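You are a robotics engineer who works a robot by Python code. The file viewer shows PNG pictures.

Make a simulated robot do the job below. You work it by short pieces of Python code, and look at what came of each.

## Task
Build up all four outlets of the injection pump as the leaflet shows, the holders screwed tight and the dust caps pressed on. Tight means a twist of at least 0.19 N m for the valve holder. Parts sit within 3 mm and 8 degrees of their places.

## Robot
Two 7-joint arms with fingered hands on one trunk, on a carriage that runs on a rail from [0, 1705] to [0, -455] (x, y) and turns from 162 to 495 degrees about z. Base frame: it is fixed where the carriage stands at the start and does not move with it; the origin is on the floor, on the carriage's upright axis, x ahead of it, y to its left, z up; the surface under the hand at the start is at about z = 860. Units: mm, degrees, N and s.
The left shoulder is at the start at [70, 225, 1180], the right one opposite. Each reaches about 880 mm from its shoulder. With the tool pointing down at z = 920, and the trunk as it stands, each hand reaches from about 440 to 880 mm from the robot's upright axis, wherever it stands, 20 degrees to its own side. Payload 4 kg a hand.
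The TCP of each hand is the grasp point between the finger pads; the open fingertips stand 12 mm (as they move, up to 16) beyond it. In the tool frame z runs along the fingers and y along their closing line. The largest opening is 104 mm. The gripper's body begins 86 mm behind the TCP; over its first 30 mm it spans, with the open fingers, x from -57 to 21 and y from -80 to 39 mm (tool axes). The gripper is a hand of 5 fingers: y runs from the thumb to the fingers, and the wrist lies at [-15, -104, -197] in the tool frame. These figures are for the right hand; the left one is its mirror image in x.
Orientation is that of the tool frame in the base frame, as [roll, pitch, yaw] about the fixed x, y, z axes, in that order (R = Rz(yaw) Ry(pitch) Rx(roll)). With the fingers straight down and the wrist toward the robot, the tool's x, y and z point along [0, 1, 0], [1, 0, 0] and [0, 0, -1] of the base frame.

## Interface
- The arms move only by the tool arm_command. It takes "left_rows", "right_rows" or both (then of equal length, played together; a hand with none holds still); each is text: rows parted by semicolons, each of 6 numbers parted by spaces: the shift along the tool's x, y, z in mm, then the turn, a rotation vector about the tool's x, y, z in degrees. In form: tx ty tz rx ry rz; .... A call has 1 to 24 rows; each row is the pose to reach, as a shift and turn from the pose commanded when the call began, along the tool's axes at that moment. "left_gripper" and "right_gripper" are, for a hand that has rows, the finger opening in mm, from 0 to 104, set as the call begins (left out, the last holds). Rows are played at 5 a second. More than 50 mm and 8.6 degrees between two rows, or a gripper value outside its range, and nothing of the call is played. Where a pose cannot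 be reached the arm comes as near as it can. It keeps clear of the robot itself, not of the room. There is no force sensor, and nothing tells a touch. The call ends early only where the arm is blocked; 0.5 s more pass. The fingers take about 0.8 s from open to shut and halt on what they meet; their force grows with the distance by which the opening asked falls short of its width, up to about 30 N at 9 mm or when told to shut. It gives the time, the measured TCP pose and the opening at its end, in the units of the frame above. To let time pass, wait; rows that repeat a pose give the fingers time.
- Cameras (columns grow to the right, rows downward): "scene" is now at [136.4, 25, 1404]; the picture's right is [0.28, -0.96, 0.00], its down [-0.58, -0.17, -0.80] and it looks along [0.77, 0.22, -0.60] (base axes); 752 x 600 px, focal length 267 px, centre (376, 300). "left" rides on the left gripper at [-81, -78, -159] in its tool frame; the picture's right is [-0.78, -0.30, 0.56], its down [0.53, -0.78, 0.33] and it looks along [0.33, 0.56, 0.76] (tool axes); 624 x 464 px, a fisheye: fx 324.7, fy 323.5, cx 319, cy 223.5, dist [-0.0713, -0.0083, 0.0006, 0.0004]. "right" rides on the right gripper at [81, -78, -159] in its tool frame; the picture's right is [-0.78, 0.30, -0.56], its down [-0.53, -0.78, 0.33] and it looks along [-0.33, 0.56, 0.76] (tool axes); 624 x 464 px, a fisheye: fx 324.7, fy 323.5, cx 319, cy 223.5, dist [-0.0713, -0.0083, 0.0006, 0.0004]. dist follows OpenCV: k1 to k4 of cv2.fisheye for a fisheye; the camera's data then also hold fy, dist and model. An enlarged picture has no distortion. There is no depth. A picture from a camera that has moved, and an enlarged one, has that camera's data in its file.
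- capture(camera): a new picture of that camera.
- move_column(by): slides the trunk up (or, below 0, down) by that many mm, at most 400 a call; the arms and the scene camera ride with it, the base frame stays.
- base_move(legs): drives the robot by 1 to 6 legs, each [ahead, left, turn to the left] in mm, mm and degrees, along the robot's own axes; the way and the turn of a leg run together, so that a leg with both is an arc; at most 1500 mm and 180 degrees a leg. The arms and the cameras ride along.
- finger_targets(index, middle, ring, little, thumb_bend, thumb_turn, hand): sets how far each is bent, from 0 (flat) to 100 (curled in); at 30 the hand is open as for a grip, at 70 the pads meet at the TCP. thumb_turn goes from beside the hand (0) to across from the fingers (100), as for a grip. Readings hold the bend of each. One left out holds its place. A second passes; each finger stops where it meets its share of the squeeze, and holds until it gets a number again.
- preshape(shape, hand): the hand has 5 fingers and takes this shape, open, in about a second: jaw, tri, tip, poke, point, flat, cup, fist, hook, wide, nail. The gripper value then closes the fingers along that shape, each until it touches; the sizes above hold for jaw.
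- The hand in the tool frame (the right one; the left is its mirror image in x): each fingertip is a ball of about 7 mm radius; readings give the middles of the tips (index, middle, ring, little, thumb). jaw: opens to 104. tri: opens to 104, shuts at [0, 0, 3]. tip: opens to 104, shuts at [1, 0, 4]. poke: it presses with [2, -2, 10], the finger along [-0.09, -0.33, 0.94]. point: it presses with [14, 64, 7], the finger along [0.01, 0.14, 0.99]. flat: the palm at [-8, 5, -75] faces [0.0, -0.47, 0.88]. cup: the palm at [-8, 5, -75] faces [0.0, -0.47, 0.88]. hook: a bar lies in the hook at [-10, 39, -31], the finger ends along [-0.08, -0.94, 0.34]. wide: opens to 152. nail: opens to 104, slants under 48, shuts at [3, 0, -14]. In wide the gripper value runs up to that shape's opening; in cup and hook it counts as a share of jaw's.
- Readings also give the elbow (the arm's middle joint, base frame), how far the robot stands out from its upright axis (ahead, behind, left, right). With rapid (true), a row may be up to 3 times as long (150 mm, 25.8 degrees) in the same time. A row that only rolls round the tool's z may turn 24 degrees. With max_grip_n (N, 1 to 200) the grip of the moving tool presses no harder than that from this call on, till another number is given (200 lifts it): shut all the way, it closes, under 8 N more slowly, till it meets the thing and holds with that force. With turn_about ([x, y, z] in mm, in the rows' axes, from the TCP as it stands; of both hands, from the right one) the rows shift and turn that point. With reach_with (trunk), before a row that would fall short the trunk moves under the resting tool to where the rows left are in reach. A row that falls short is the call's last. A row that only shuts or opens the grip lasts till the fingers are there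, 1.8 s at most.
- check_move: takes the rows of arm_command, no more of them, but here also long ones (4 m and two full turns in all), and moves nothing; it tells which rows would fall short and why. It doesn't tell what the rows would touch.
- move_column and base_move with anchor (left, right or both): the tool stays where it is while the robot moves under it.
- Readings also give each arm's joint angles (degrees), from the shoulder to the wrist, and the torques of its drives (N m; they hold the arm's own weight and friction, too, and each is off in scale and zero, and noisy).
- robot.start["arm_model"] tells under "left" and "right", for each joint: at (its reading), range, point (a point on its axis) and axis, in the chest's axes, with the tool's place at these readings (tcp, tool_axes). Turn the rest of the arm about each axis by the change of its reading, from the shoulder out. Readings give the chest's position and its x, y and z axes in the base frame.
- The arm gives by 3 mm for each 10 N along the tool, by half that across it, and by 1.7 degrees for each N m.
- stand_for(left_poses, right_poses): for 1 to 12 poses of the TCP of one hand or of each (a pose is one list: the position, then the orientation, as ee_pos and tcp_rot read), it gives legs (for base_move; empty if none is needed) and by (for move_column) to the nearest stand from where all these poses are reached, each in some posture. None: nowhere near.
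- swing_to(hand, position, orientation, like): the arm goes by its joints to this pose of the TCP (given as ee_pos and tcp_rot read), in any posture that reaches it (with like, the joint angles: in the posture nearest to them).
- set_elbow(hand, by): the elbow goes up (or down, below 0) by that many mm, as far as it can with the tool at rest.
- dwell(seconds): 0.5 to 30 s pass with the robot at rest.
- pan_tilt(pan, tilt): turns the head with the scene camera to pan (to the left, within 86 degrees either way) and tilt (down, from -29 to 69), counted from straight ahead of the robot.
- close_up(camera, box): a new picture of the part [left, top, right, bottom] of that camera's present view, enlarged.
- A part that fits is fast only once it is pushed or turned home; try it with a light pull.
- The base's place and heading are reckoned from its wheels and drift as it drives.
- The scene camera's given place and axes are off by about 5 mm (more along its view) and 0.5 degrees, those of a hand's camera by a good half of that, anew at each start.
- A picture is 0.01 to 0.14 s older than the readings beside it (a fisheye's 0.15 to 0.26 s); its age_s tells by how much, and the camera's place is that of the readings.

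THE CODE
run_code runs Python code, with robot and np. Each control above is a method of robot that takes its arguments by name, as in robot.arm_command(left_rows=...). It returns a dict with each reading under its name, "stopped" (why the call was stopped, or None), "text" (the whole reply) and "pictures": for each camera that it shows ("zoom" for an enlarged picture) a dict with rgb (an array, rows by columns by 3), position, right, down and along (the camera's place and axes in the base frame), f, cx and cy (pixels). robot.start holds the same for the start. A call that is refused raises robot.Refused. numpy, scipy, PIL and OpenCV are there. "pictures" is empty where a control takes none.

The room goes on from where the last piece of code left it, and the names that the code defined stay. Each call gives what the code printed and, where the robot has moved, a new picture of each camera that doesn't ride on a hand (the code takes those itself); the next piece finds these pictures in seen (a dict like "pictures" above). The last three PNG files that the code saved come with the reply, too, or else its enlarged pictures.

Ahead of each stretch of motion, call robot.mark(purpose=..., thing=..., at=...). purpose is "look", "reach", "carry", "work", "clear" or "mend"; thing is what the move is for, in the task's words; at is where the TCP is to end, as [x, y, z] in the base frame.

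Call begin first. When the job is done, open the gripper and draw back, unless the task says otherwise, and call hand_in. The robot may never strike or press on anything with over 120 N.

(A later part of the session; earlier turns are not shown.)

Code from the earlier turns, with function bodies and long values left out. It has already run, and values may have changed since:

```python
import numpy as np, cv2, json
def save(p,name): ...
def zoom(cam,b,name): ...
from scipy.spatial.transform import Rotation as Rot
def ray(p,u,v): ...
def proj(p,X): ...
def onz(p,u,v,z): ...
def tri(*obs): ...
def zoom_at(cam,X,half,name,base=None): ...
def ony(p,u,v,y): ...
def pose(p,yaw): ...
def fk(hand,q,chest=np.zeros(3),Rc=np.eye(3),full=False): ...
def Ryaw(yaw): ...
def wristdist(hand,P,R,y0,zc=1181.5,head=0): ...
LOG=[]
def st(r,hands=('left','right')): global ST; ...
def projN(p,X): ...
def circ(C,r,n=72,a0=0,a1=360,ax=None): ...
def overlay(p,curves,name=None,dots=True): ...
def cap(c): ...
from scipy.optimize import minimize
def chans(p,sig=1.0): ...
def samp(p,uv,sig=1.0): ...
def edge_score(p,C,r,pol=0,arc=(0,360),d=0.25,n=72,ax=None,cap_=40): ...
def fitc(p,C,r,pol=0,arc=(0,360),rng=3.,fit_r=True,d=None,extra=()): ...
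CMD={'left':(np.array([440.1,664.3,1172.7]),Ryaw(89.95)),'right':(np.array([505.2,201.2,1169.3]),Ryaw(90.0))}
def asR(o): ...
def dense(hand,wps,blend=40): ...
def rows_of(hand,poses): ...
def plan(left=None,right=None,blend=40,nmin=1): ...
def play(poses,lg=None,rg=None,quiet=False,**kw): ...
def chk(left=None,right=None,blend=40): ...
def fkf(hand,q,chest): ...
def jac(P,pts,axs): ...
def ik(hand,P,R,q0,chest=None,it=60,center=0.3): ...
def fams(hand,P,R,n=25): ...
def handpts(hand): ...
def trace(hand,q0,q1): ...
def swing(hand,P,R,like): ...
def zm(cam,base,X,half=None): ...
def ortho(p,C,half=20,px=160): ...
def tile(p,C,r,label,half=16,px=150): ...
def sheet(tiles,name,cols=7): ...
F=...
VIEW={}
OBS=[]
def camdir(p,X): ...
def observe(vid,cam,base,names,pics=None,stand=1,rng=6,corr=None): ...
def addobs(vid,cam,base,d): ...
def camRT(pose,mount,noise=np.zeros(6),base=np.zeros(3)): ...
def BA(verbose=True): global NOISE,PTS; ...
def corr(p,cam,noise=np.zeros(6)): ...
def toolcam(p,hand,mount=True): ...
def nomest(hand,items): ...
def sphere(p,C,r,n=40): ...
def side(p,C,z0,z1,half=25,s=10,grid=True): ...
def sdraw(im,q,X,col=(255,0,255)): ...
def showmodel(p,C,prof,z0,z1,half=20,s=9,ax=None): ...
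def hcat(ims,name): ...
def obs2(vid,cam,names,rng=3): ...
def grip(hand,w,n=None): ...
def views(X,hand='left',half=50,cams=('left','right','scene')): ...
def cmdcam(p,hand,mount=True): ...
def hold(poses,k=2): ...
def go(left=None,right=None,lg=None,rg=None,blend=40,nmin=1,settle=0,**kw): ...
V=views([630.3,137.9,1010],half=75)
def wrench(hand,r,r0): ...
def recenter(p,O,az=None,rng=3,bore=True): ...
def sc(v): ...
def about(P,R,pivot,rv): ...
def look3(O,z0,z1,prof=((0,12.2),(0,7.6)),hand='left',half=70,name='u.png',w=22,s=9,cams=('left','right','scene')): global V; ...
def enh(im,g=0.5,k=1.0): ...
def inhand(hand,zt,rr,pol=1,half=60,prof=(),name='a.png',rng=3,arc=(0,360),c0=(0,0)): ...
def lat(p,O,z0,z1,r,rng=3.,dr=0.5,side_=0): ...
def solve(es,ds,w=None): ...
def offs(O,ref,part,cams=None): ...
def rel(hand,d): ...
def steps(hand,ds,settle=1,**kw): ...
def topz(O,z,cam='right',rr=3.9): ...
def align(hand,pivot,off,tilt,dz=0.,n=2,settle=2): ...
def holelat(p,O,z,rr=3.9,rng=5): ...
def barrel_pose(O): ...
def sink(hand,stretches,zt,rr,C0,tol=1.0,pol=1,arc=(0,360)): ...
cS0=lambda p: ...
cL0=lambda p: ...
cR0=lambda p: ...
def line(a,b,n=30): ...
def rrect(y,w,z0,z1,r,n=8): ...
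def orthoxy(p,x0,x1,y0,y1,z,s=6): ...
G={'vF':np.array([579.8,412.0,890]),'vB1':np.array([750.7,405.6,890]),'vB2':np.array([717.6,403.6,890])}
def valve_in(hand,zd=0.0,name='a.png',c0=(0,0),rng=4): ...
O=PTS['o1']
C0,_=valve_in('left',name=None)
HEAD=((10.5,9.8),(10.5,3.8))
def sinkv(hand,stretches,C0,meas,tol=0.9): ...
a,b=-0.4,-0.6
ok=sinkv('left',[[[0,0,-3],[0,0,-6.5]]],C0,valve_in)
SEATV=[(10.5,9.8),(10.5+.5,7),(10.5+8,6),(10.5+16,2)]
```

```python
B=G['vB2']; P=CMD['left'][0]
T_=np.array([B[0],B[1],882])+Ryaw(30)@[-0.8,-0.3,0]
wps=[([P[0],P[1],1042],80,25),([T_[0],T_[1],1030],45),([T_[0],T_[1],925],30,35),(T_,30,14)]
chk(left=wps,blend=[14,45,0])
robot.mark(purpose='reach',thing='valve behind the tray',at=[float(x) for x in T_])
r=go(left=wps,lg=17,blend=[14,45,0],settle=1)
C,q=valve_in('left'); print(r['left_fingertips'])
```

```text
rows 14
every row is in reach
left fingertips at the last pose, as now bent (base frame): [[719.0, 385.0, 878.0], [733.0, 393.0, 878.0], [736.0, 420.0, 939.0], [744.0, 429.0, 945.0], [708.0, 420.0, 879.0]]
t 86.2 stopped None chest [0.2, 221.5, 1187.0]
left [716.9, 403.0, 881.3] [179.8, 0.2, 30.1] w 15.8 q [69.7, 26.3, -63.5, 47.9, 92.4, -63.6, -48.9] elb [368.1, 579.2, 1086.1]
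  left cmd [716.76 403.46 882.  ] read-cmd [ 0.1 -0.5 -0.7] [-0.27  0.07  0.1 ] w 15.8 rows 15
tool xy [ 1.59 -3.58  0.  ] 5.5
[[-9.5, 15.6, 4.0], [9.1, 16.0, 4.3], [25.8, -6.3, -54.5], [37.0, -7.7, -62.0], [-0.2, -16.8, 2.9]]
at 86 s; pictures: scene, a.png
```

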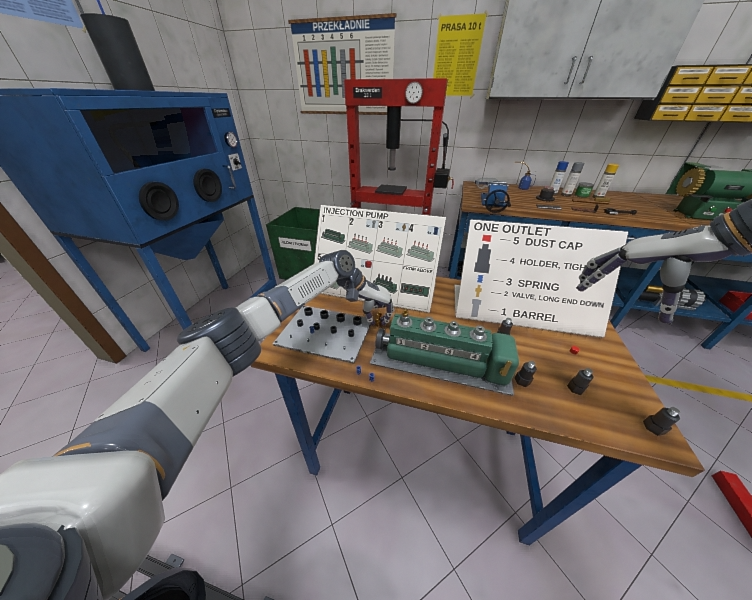

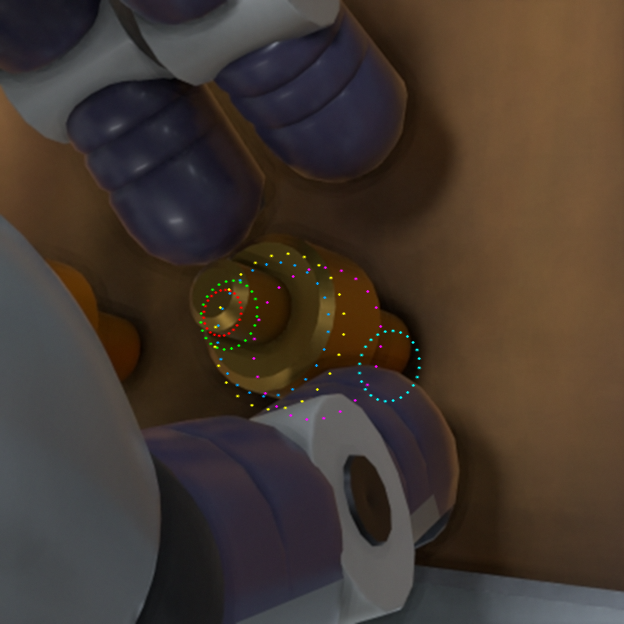

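```python
def fitprof(q,C0,prof,rng=3.,stp=0.4,ax=None,d=0.22):
    """prof: (offset along ax, r, arc half-width about the direction to the camera or None, side +1 near/-1 far, weight)"""
    C0=np.array(C0,float); a=np.array([0,0,1.]) if ax is None else np.array(ax,float)
    v=q['position']-C0; az=np.degrees(np.arctan2(v[1],v[0]))
    pts=[];ws=[]
    for dz,r,hw,sd,w in prof:
        arc=(0,360) if hw is None else (az+(0 if sd>0 else 180)-hw,az+(0 if sd>0 else 180)+hw)
        n=36; pts.append(np.stack([circ(C0+a*dz,r-d,n,*arc),circ(C0+a*dz,r+d,n,*arc)])); ws+=[w]*n
    pts=np.concatenate(pts,1); ws=np.array(ws)
    def sc(x):
        S=samp(q,projN(q,pts+[x[0],x[1],0])); return (ws*(np.sqrt(np.linalg.norm(S[1]-S[0],axis=1)/1.732+1)-1)).sum()/ws.sum()
    g=np.arange(-rng,rng+1e-6,stp); best=max((sc((x,y)),x,y) for x in g for y in g)
    x0=np.array(best[1:]); o=minimize(lambda x:-sc(x),x0,method='Nelder-Mead',options=dict(initial_simplex=np.vstack([x0,x0+.2*np.eye(2)]),xatol=.01))
    return C0+[*o.x,0],-o.fun
VALVE=[(0,2.0),(-1,3),(-8,6.0),(-9,7),(-16.5,7),(-29,3.4)]
def valve_in(hand,zd=0.0,name='a.png',c0=(0,0),rng=4):
    base=cap(hand); q=toolcam(zm(hand,toolcam(base,hand),[0,0,6],45),hand)
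    C,s=fitprof(q,[c0[0],c0[1],zd],[(-8,2,None,1,1),(-7,3,90,1,1),(0,3,70,1,.5),(0,6,110,1,1.5),(1,7,100,1,1.5),(8.5,7,50,1,1)],rng); print('tool xy',C.round(2),round(s,1))
    if name: overlay(q,[circ(C-[0,0,8+dz],r2,24) for dz,r2 in VALVE],name)
    return C,q
C,q=valve_in('left',name='b.png')
```

```text
tool xy [ 1.74 -1.71  0.  ] 2.8
at 86 s; pictures: b.png
```

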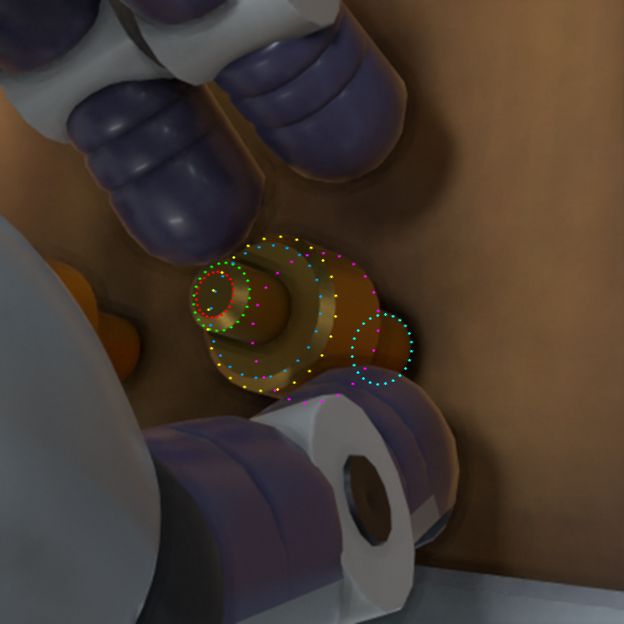

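```python
def centre(hand,C,target,lim=0.6):
    d=np.array([C[0]-target[0],C[1]-target[1],0.])
    if np.linalg.norm(d)>lim: steps(hand,[CMD[hand][1]@d],0,quiet=True)
centre('left',C,(-0.5,-0.7))
r=grip('left',0,6)
C,q=valve_in('left')
O=PTS['o2']; d=Ryaw(80)@(C-[0.01,0.17,0]); H=np.array([O[0]-.7-d[0],O[1]-.8-d[1],1021])
robot.mark(purpose='carry',thing='valve to outlet 2',at=[float(x) for x in H])
P=CMD['left'][0]
r=go(left=[([P[0],P[1],940],30,25),([P[0]-5,P[1]-10,1045],45),([690,290,1050],72),([H[0],H[1],1046],80),(H,80,10)],blend=[10,50,40,16],settle=2)
C0,_=valve_in('left',name=None)
look3(O,980,1032,prof=HEAD,half=45,w=16,s=12)
```

```text
t 86.6 stopped None chest [0.3, 221.6, 1187.1]
  left cmd [718.19 405.45 882.  ] read-cmd [ 0.7  1.  -0.2] [-0.22 -0.01  0.2 ] w 15.8 rows 1
t 87.6 stopped None chest [0.3, 221.6, 1187.0]
  left cmd [718.19 405.45 882.  ] read-cmd [ 0.6  0.7 -0.6] [-0.22 -0.01  0.2 ] w 6.1 rows 1
[[-8.5, 9.3, 4.5], [8.3, 9.9, 3.2], [24.1, -6.9, -56.7], [35.7, -8.2, -63.8], [-0.6, -11.9, 2.6]] [67.0, 68.0, 96.0, 98.0, 67.0, 100.0]
tool xy [-0.75 -0.97  0.  ] 2.7
t 90.9 stopped None chest [0.2, 221.0, 1182.1]
left [629.7, 254.1, 1021.8] [179.9, 0.2, 80.2] w 3.1 q [85.0, 24.4, -77.2, 91.9, 55.1, -79.9, 56.6] elb [390.7, 570.7, 1158.0]
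  left cmd [ 630.51  253.28 1021.  ] read-cmd [-0.8  0.8  0.8] [-0.21 -0.06  0.2 ] w 3.1 rows 16
tool xy [-0.73  0.63  0.  ] 2.8
at 91 s; pictures: scene, a.png, u.png
```

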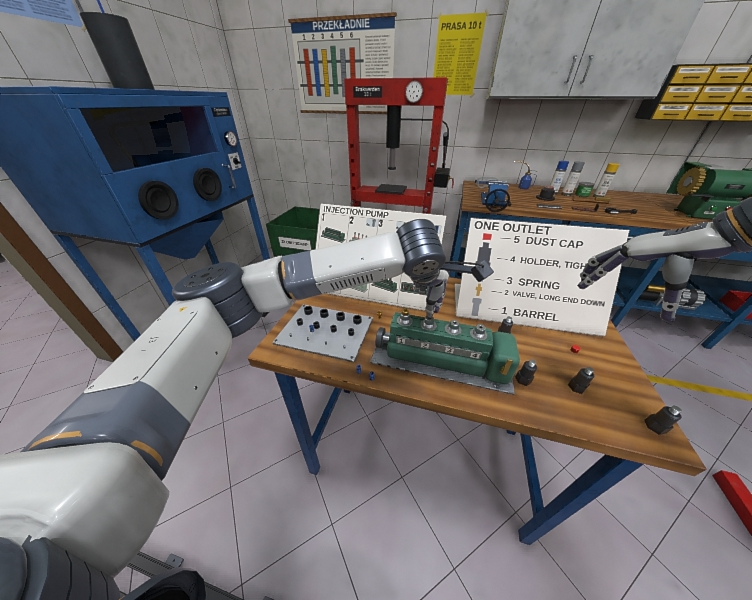

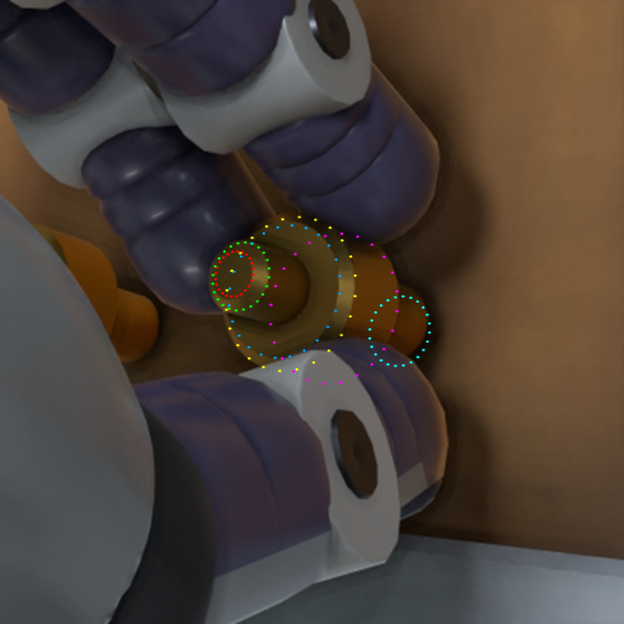

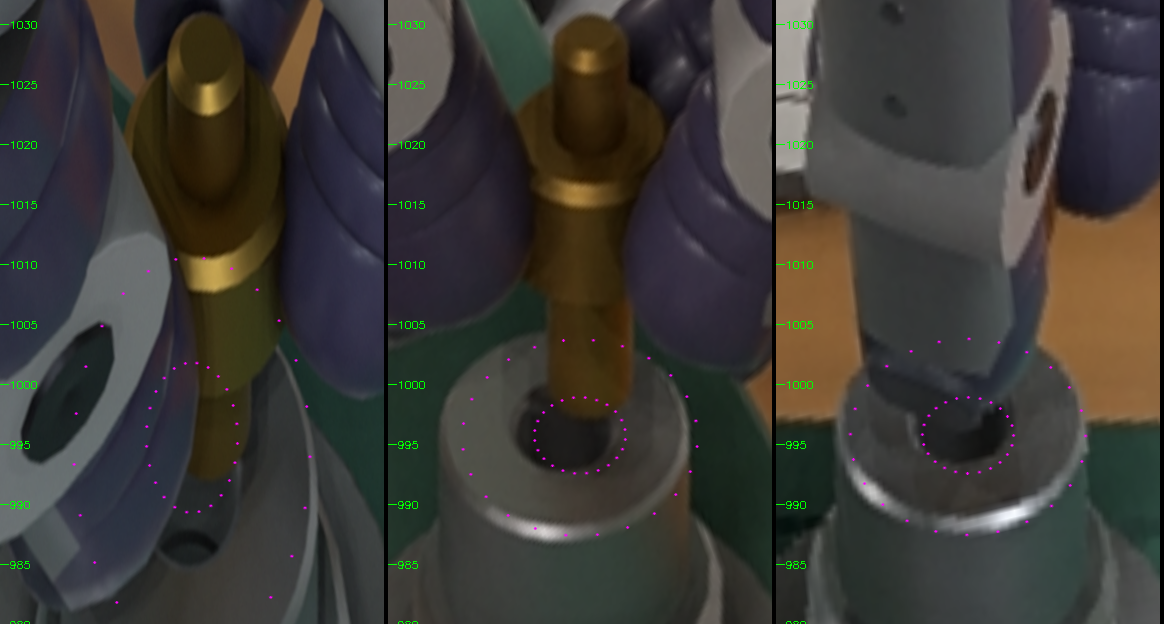

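```python
ZB=995.7
def reflat(p,O,prof=None,z=ZB,rng=3):
    prof=prof or [(0,9.7,60,1,1),(-.7,10.35,60,1,1),(-10.5,10.3,50,1,.5),(-10.5,12.2,50,1,.5)]
    C,s=fitprof(p,[O[0],O[1],z],prof,rng); d=np.array(O[:2])-p['position'][:2]; u=d/np.linalg.norm(d); e=np.array([u[1],-u[0]])
    return (C[:2]-O[:2])@e,(C[:2]-O[:2])@u,e,s
def valve_pose(O,own='left',obs='right',sd=1):
    zb=CMD[own][0][2]-22; es=[];ds=[];ls=[]
    for c in (own,obs):
        a0,u0,e,s=reflat(V[c],O)
        if c==own: a1,r1,_=lat(V[c],O,zb-3,zb+1,3.5,dr=0,side_=sd,rng=4)
        else: a1,r1,_=lat(V[c],O,zb+1.5,zb+5,3.5,dr=0.15,rng=4)
        a2,r2,_=lat(V[c],O,zb+23,zb+27,3.1,dr=0.15,rng=5)
        print(f'  {c}: ref {a0:.2f} ({s:.1f}) stem {a1:.2f} r {r1:.2f} top {a2:.2f} r {r2:.2f}'); es.append(e); ds.append(a1-a0); ls.append((a2-a1)/23)
    off,_=solve(es,ds); tl,_=solve(es,ls); print('  offset',off.round(2),'lean deg',np.degrees(tl).round(1)); return off,tl
off,tl=valve_pose(O)
r=steps('left',[[-2.1,.35,-.6]],2,quiet=True)
look3(O,980,1032,prof=HEAD,half=45,w=16,s=12,cams=('left','right')); off,tl=valve_pose(O)
```

```text
left: ref -0.21 (4.0) stem -3.06 r 3.50 top 3.84 r 3.00
  right: ref -1.31 (2.2) stem 0.90 r 3.55 top 0.90 r 3.15
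  offset [5.76 7.79] lean deg [-13.5 -31.3]
t 91.6 stopped None chest [0.4, 220.9, 1182.1]
  left cmd [ 628.41  253.63 1020.4 ] read-cmd [0.5 0.6 0. ] [-0.21 -0.06  0.1 ] w 3.1 rows 3
  left: ref -1.41 (3.9) stem -0.94 r 3.50 top 1.50 r 2.95
  right: ref -0.93 (2.3) stem -0.30 r 3.55 top -0.10 r 3.15
  offset [ 0.64 -0.12] lean deg [ -3.8 -10.2]
at 92 s; pictures: scene, u.png
```

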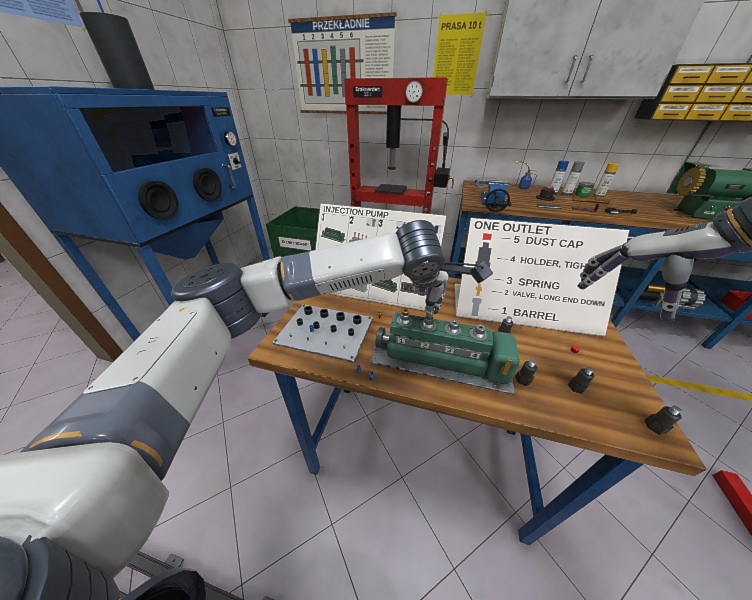

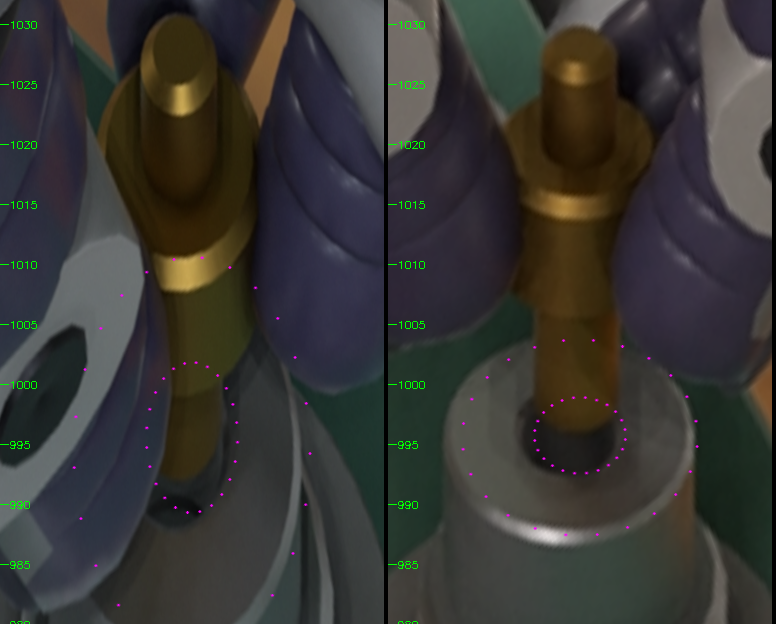

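```python
a,b=-0.6,0.1
ok=sinkv('left',[[[a,b,-.8],[a,b,-2.8],[a,b,-5]],[[0,0,-2.5],[0,0,-5]]],C0,valve_in,1.2)
if ok:
    robot.mark(purpose='clear',thing='valve in outlet 2',at=[float(x) for x in CMD['left'][0]])
    r=grip('left',20)
SEATV=[(10.5,9.8),(10.5+.5,7),(10.5+9,6),(10.5+17,2)]
look3(O,980,1032,prof=SEATV,half=45,w=16,s=12,cams=('left','right'))
```

```text
t 92.6 stopped None chest [0.5, 221.0, 1182.0]
  left cmd [ 627.81  253.73 1015.4 ] read-cmd [ 0.1  0.4 -2.5] [-0.21 -0.06  0.2 ] w 3.1 rows 4
tool xy [-0.75  0.67  0.  ] 2.9
  slip 0.05 force step [-0.6 -0.3  0. ]
t 93.2 stopped None chest [0.4, 220.9, 1182.1]
  left cmd [ 627.81  253.73 1010.4 ] read-cmd [-0.1 -1.1 -0.6] [-0.21 -0.06  0.1 ] w 2.8 rows 3
tool xy [-0.63  0.8   0.  ] 2.8
  slip 0.2 force step [ 2.7 -0.5 -1.5]
t 94.6 stopped None chest [0.3, 220.9, 1182.1]
  left cmd [ 627.81  253.73 1010.4 ] read-cmd [-0.1 -1.1 -0.4] [-0.21 -0.06  0.1 ] w 22.4 rows 1
[[-9.1, 16.4, 3.8], [8.4, 17.8, 4.1], [24.7, -6.6, -58.4], [35.5, -9.1, -62.8], [-0.3, -17.8, 3.0]] [62.0, 62.0, 97.0, 97.0, 61.0, 100.0]
at 95 s; pictures: scene, u.png
```

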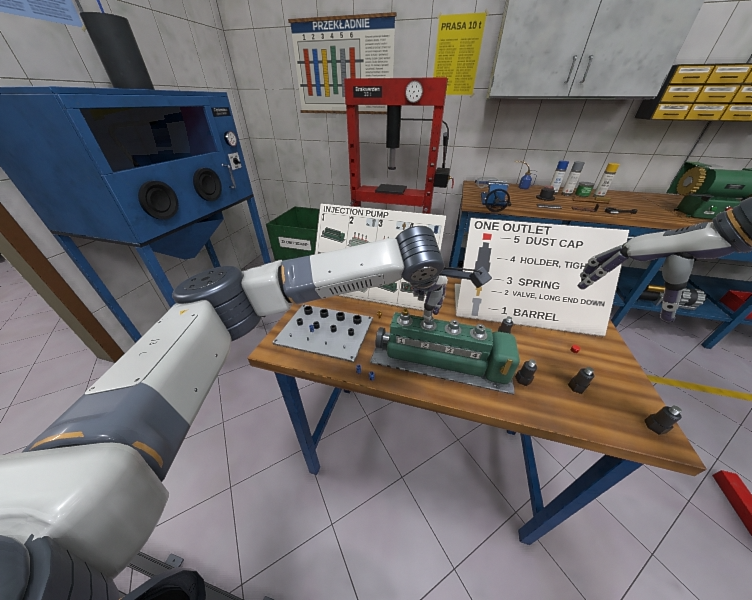

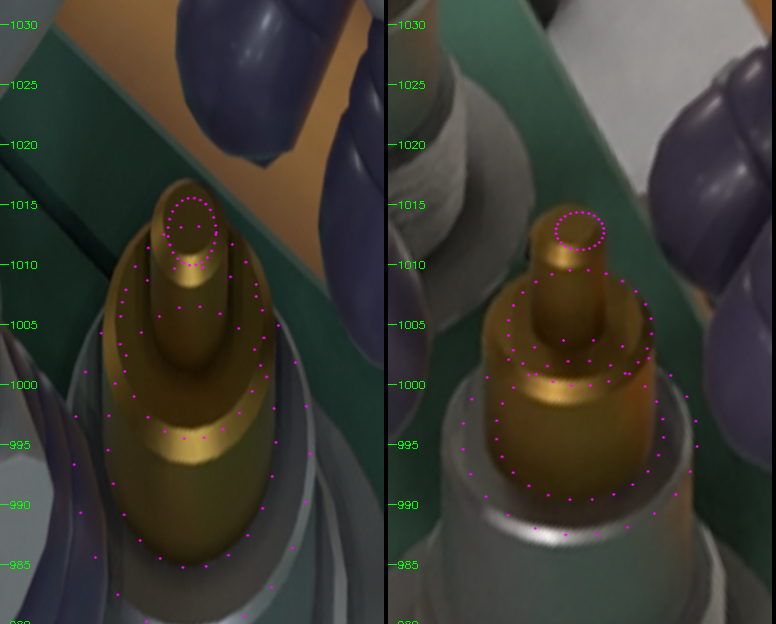

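```python
B=G['vB1']; P=CMD['left'][0]
T_=np.array([B[0],B[1]+.5,882])
wps=[([P[0],P[1],1045],80,25),([T_[0]-10,T_[1]-20,1040],80),([T_[0],T_[1],935],80,35),(T_,80,14)]
robot.mark(purpose='reach',thing='valve behind the tray',at=[float(x) for x in T_])
r=go(left=wps,lg=17,blend=[14,45,20],settle=1)
C,q=valve_in('left'); print(r['left_fingertips'])
```

```text
t 97.9 stopped None chest [-0.0, 221.3, 1184.1]
left [751.6, 404.8, 882.8] [179.8, -0.1, 80.0] w 19.3 q [72.6, 27.9, -75.2, 60.6, 57.9, -53.9, 26.5] elb [369.0, 588.3, 1096.6]
  left cmd [750.7 406.1 882. ] read-cmd [ 0.9 -1.3  0.8] [ 0.06 -0.21 -0.  ] w 19.3 rows 15
tool xy [ 0.29 -0.9   0.  ] 3.2
[[-9.5, 16.7, 4.3], [9.0, 15.4, 4.2], [25.5, -5.9, -55.5], [36.3, -9.5, -62.7], [-0.2, -15.9, 3.1]]
at 98 s; pictures: scene, a.png
```

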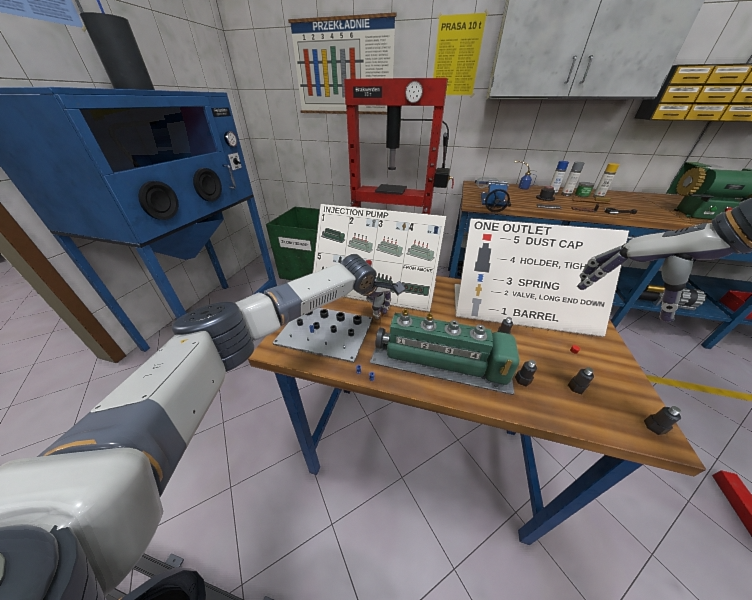

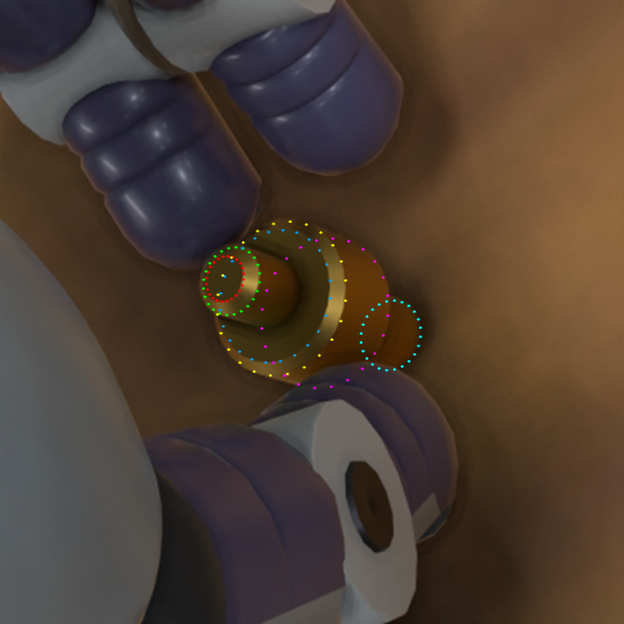

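```python
def grip(hand,w,n=None,rows=1):
    kw={'max_grip_n':n} if n else {}
    r=play({hand:[CMD[hand]]*rows},**{hand[0]+'g':w},quiet=True,**kw); print(r[hand+'_fingertips'],r[hand+'_bend']); return r
r=grip('left',0,6,3)
C,q=valve_in('left')
O=PTS['o3']; d=Ryaw(80)@C; H=np.array([O[0]-1.45-d[0],O[1]-.75-d[1],1020.5])
robot.mark(purpose='carry',thing='valve to outlet 3',at=[float(x) for x in H])
P=CMD['left'][0]
r=go(left=[([P[0],P[1],1050],80,32),([690,260,1052],80),([H[0],H[1],1046],80),(H,80,10)],blend=[60,40,16],settle=2)
C0,_=valve_in('left',name=None)
look3(O,980,1032,prof=HEAD,half=45,w=16,s=12); off,tl=valve_pose(O)
```

```text
t 99.5 stopped None chest [-0.1, 221.3, 1184.1]
  left cmd [750.7 406.1 882. ] read-cmd [ 0.7 -1.1  1.1] [ 0.06 -0.21 -0.  ] w 5.7 rows 3
[[-8.4, 4.9, 3.6], [9.0, 10.6, 5.1], [25.3, -7.4, -59.7], [36.0, -8.5, -66.5], [-0.8, -13.2, 3.4]] [70.0, 67.0, 98.0, 99.0, 66.0, 100.0]
tool xy [ 1.82 -1.04  0.  ] 2.6
t 103.0 stopped None chest [-0.3, 220.7, 1181.0]
left [631.5, 192.9, 1018.8] [179.9, -0.1, 80.0] w 4.6 q [86.0, 15.1, -78.3, 85.7, 53.4, -81.1, 59.6] elb [400.9, 513.6, 1160.4]
  left cmd [ 629.41  193.05 1020.5 ] read-cmd [ 2.1 -0.1 -1.7] [ 0.08 -0.12 -0.  ] w 4.6 rows 17
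tool xy [ 1.67 -1.09  0.  ] 2.4
  left: ref 0.31 (4.7) stem -0.86 r 3.50 top 1.36 r 3.20
  right: ref -1.15 (3.1) stem 0.60 r 3.55 top 0.34 r 3.10
  offset [4.63 5.13] lean deg [ -7.4 -12.9]
at 103 s; pictures: scene, a.png, u.png
```

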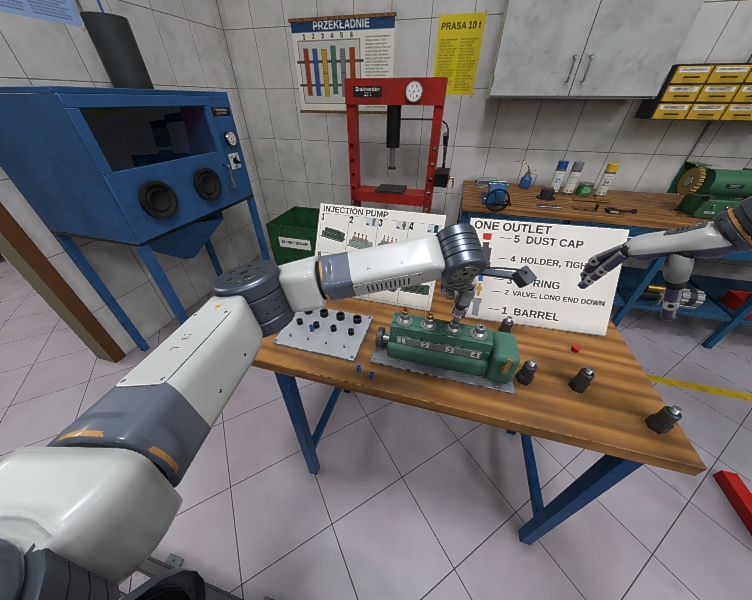

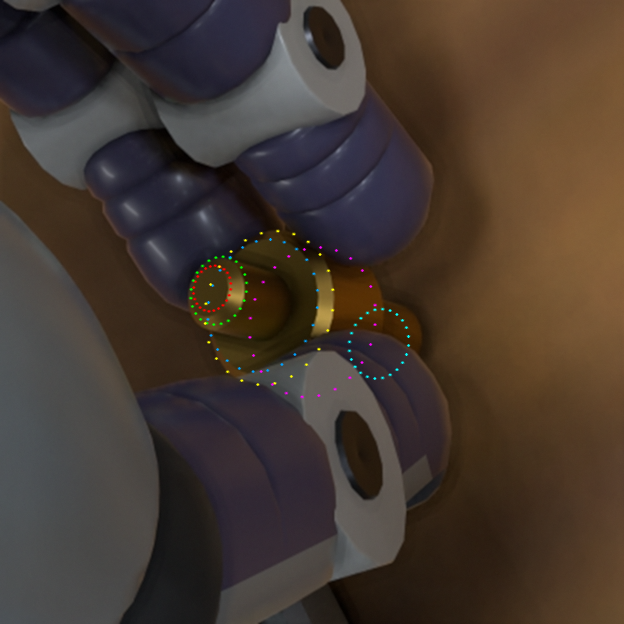

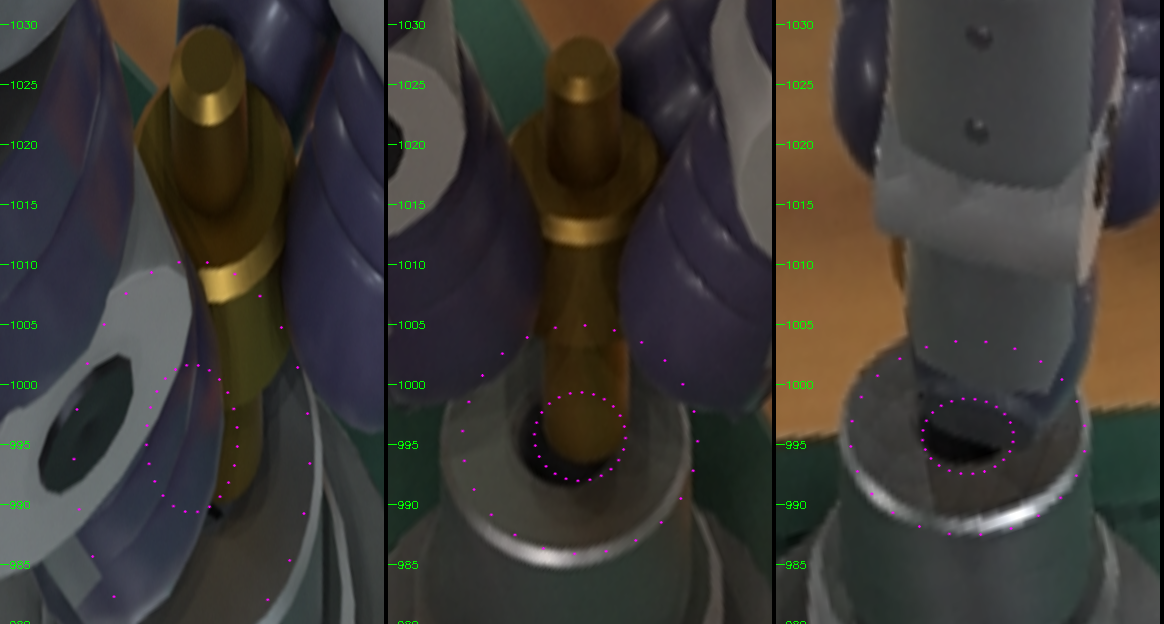

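```python
r=align('left',[O[0]+1,O[1]-1.9,998],[1.0,-1.9],[0.02,0.065],dz=0.3)
look3(O,980,1032,prof=HEAD,half=45,w=16,s=12); off,tl=valve_pose(O)
```

```text
t 103.9 stopped None chest [-0.2, 220.7, 1181.0]
  left cmd [ 627.96  193.49 1020.66] read-cmd [ 1.7 -0.1 -0.3] [-0.1  -0.2  -0.03] w 4.6 rows 4
  left: ref -0.27 (4.9) stem -0.04 r 3.50 top -0.30 r 3.25
  right: ref -1.06 (3.2) stem -1.06 r 3.50 top -5.00 r 2.95
  offset [-0.28 -0.54] lean deg [-18.8 -14.9]
at 104 s; pictures: scene, u.png
```

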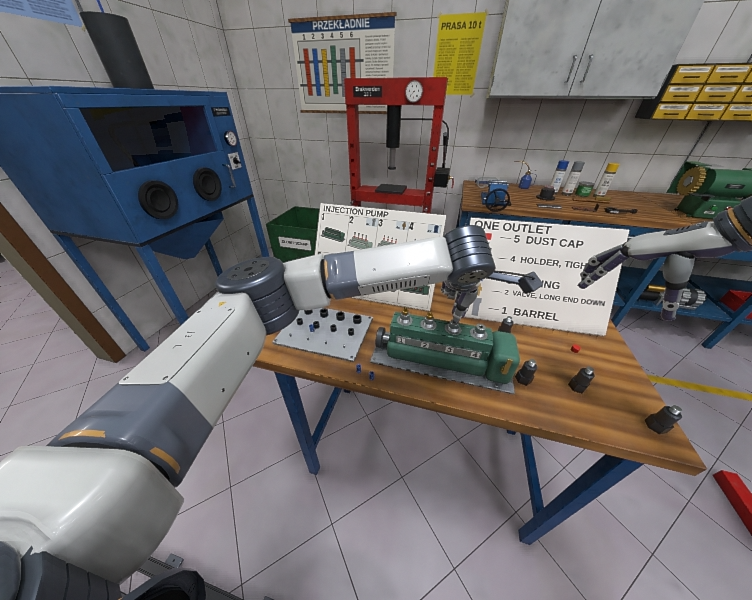

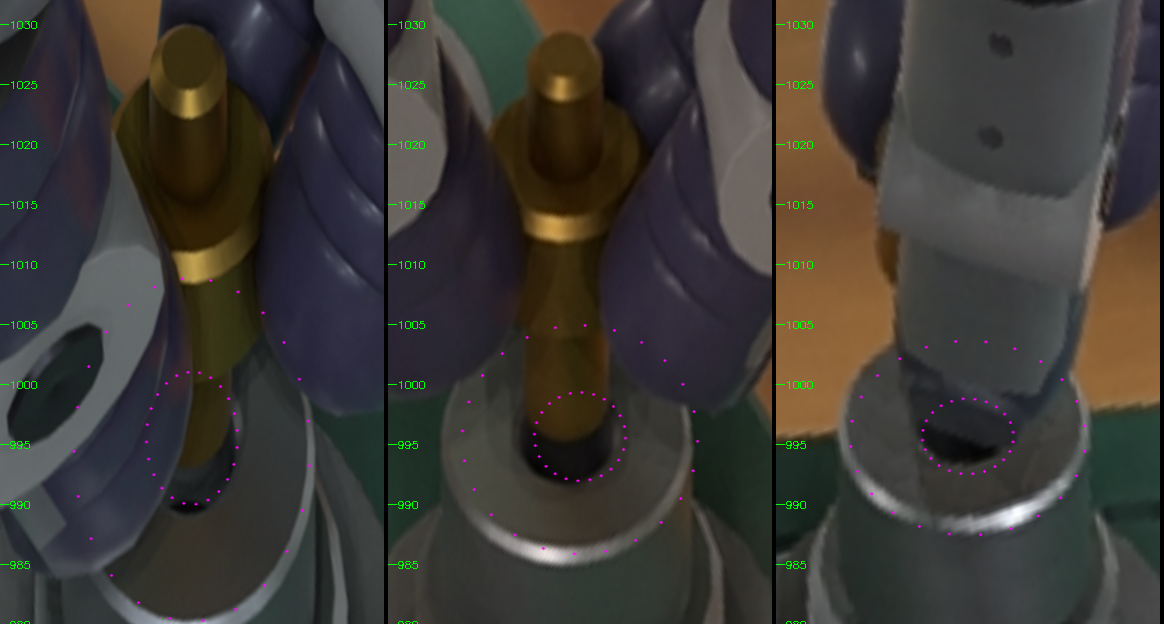

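```python
a,b=0.15,0.35
ok=sinkv('left',[[[a,b,-.8],[a,b,-2.8],[a,b,-5]],[[0,0,-2.5],[0,0,-5]]],C0,valve_in,1.2)
if ok:
    robot.mark(purpose='clear',thing='valve in outlet 3',at=[float(x) for x in CMD['left'][0]])
    r=grip('left',20)
look3(O,980,1032,prof=SEATV,half=45,w=16,s=12,cams=('left','right'))
```

```text
t 104.9 stopped None chest [-0.2, 220.7, 1181.0]
  left cmd [ 628.11  193.84 1015.66] read-cmd [-0.2  0.5 -0.9] [-0.1  -0.2  -0.03] w 4.5 rows 4
tool xy [ 1.69 -0.96  0.  ] 2.3
  slip 0.14 force step [ 0.7 -1.2 -1.2]
t 105.5 stopped None chest [-0.1, 220.7, 1181.0]
  left cmd [ 628.11  193.84 1010.66] read-cmd [-0.  -0.6  0.7] [-0.1  -0.2  -0.03] w 4.5 rows 3
tool xy [ 1.7  -1.21  0.  ] 2.4
  slip 0.12 force step [-0.4  0.5 -1.2]
t 106.9 stopped None chest [-0.3, 220.7, 1181.0]
  left cmd [ 628.11  193.84 1010.66] read-cmd [-0.2 -0.7  0.7] [-0.1  -0.2  -0.03] w 19.8 rows 1
[[-9.5, 16.5, 3.9], [9.6, 17.1, 3.4], [25.1, -7.9, -56.9], [37.1, -7.5, -62.8], [0.3, -18.4, 3.5]] [63.0, 62.0, 96.0, 97.0, 63.0, 100.0]
at 107 s; pictures: scene, u.png
```

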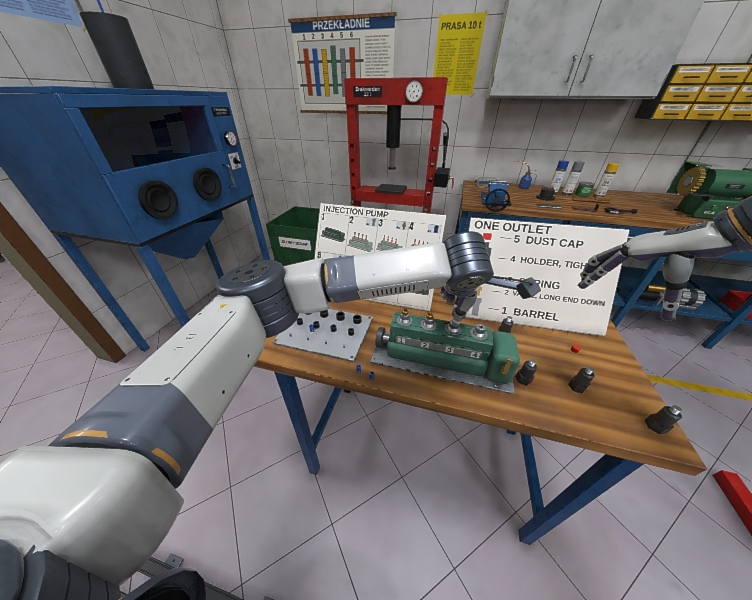

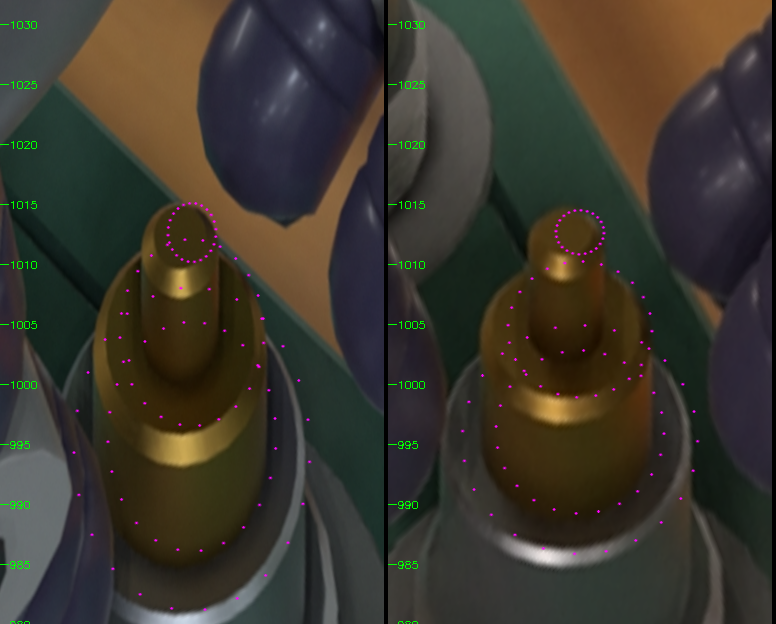

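```python
def turned(P,R,deg,c=np.array([0,220.9,0])):
    Q=Rot.from_euler('z',deg,degrees=True).as_matrix(); return c+Q@(np.array(P,float)-c),Q@R
Pw,Rw=turned([585,450,1095],Ryaw(32),-20); print(Pw)
P=CMD['left'][0]
robot.mark(purpose='clear',thing='valve in outlet 3',at=[float(x) for x in Pw])
wps=[([P[0],P[1],1045],CMD['left'][1],25),(Pw,Rw)]
chk(left=wps,blend=14)
def lean(yaw,deg): return Ryaw(yaw)@Rot.from_euler('y',deg,degrees=True).as_matrix()
print(lean(180,20)[:,2],lean(180,-20)[:,2])
```

```text
[ 628.076998    236.10179558 1095.        ]
rows 12
every row is in reach
left fingertips at the last pose, as now bent (base frame): [[623.0, 218.0, 1091.0], [641.0, 221.0, 1091.0], [651.0, 249.0, 1152.0], [663.0, 251.0, 1158.0], [625.0, 254.0, 1092.0]]
[-3.42020143e-01  1.56964543e-16 -9.39692621e-01] [ 3.42020143e-01  7.31937686e-17 -9.39692621e-01]
at 107 s; pictures: scene
```

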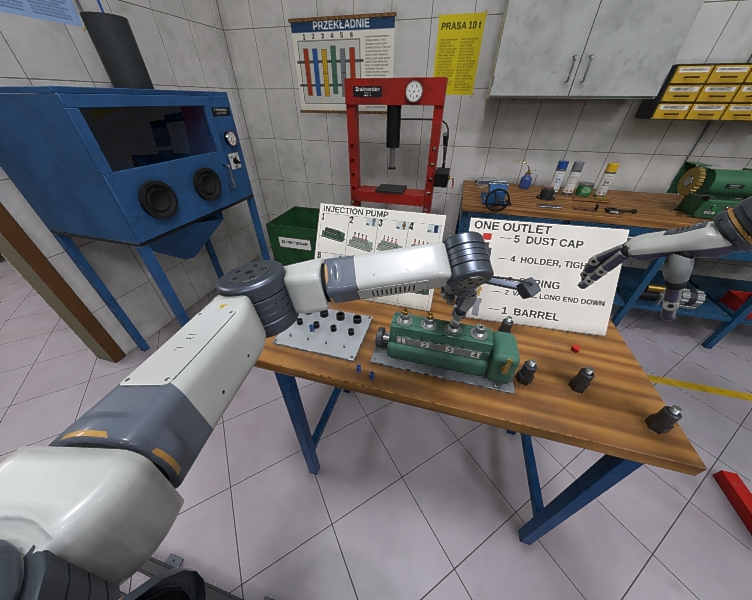

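```python
r=go(left=wps,blend=14); print(r['robot x, y, heading'])
h0=r['robot x, y, heading']
robot.mark(purpose='reach',thing='valve behind the pump (turn the carriage)',at=[660,162,1140])
r=robot.base_move(legs=[[0,0,20]]); st(r); print(r['robot x, y, heading'],r['chest axes'])
for h in CMD:
    CMD[h]=turned(*CMD[h],20)
    print(h,CMD[h][0].round(1),Rot.from_matrix(CMD[h][1]).as_euler('xyz',degrees=True).round(2))
for c in ('left','right'): save(cap(c),c+'.png')
```

```text
t 109.8 stopped None chest [2.1, 222.1, 1186.0]
left [628.2, 235.9, 1094.3] [-180.0, 0.0, 12.2] w 19.3 q [86.6, 19.1, -63.1, 67.8, 95.6, -80.5, -30.3] elb [397.2, 538.8, 1176.9]
  left cmd [ 628.08  236.1  1095.  ] read-cmd [ 0.1 -0.2 -0.7] [0.  0.  0.2] w 19.3 rows 12
[-1.0, 220.2, 0.1]
t 111.8 stopped None chest [-0.8, 221.0, 1186.3]
left [583.4, 456.9, 1094.9] [-179.9, -0.1, 32.6] w 19.2 q [86.6, 19.1, -63.2, 67.7, 95.6, -80.5, -30.3] elb [258.7, 660.9, 1174.8]
right [659.9, 168.7, 1139.8] [179.8, 0.1, 165.5] w 103.8 q [91.9, 53.7, -66.0, 81.1, 103.7, -81.9, -25.7] elb [439.2, -135.0, 1200.4]
[0.5, 222.3, 20.4] [[0.9373, 0.3486, -0.0001], [-0.3486, 0.9373, -0.0006], [-0.0001, 0.0006, 1.0]]
left [ 585.  450. 1095.] [180.   0.  32.]
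right [ 659.9  162.2 1140. ] [180.   0. 165.]
at 112 s; pictures: scene, left.png, right.png
```

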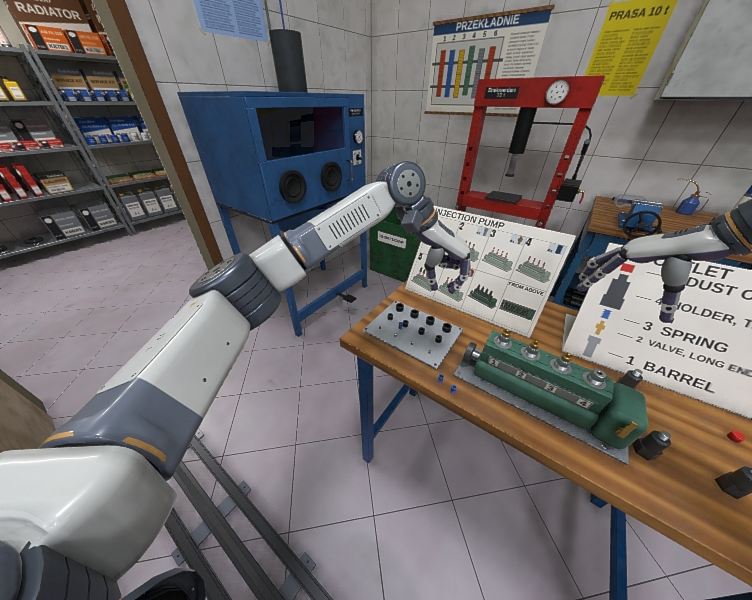

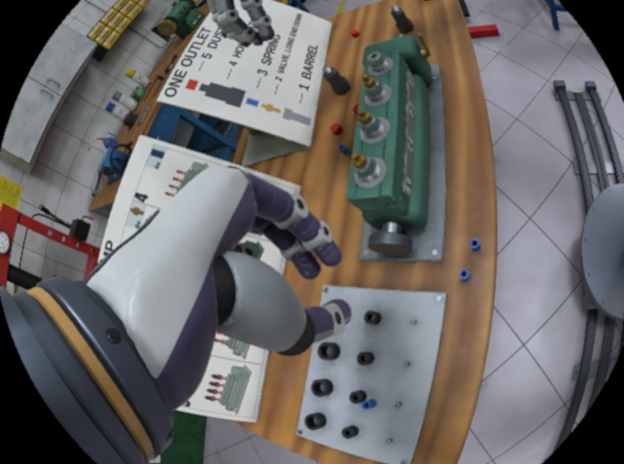

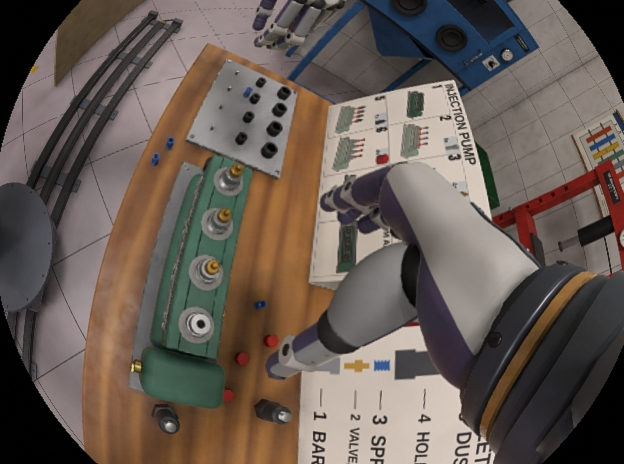

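```python
for h in CMD:
    P,R=turned(*CMD[h],0.4); CMD[h]=(P+[0.3,2.0,0],R); print(h,(np.array(ST[h+'_ee_pos'])-CMD[h][0]).round(1))
F['b4']=(PTS['o4']+[0,0,10.5],3.9,1)
OBS[:]=[o for o in OBS if o[0]!='L3']; VIEW.pop('L3',None)
T=obs2('L5','left',['sF1','sF2','sT','cA','cR','b4'],rng=6)
T+=obs2('R5','right',['sF1','sF2','sT','sB','cA','cB','b4'],rng=6)
T+=obs2('S5','scene',['sF1','sF2','sT','cR','b4'],rng=6)
sheet(T,'t.png',7)
```

```text
left [-0.3  0.8 -0.1]
right [-0.7 -0.1 -0.2]
sF1 [-1.65  3.63  0.  ] 3.71 6.2
sF2 [-1.65  3.59  0.  ] 3.68 6.7
sT [-1.65  3.41  0.  ] 3.65 4.8
cA [-2.07  3.86  0.  ] 9.37 3.1
cR [-2.23  4.87  0.  ] 9.38 3.6
b4 [-1.55  2.88  0.  ] 3.79 5.7
sF1 [0.34 2.22 0.  ] 3.72 5.5
sF2 [0.37 2.27 0.  ] 3.7 5.8
sT [0.54 2.05 0.  ] 3.78 4.9
sB [-0.19  2.28  0.  ] 3.66 4.5
cA [-0.23  2.35  0.  ] 9.39 3.1
cB [0.57 2.79 0.  ] 8.9 2.1
b4 [0.01 2.64 0.  ] 4.56 7.7
sF1 [0.6 1.2 0. ] 3.67 6.0
sF2 [0.56 1.2  0.  ] 3.61 6.2
sT [0.49 1.25 0.  ] 3.67 4.4
cR [0.8  1.52 0.  ] 9.43 3.7
b4 [1.33 0.85 0.  ] 3.83 6.4
at 112 s; pictures: t.png
```

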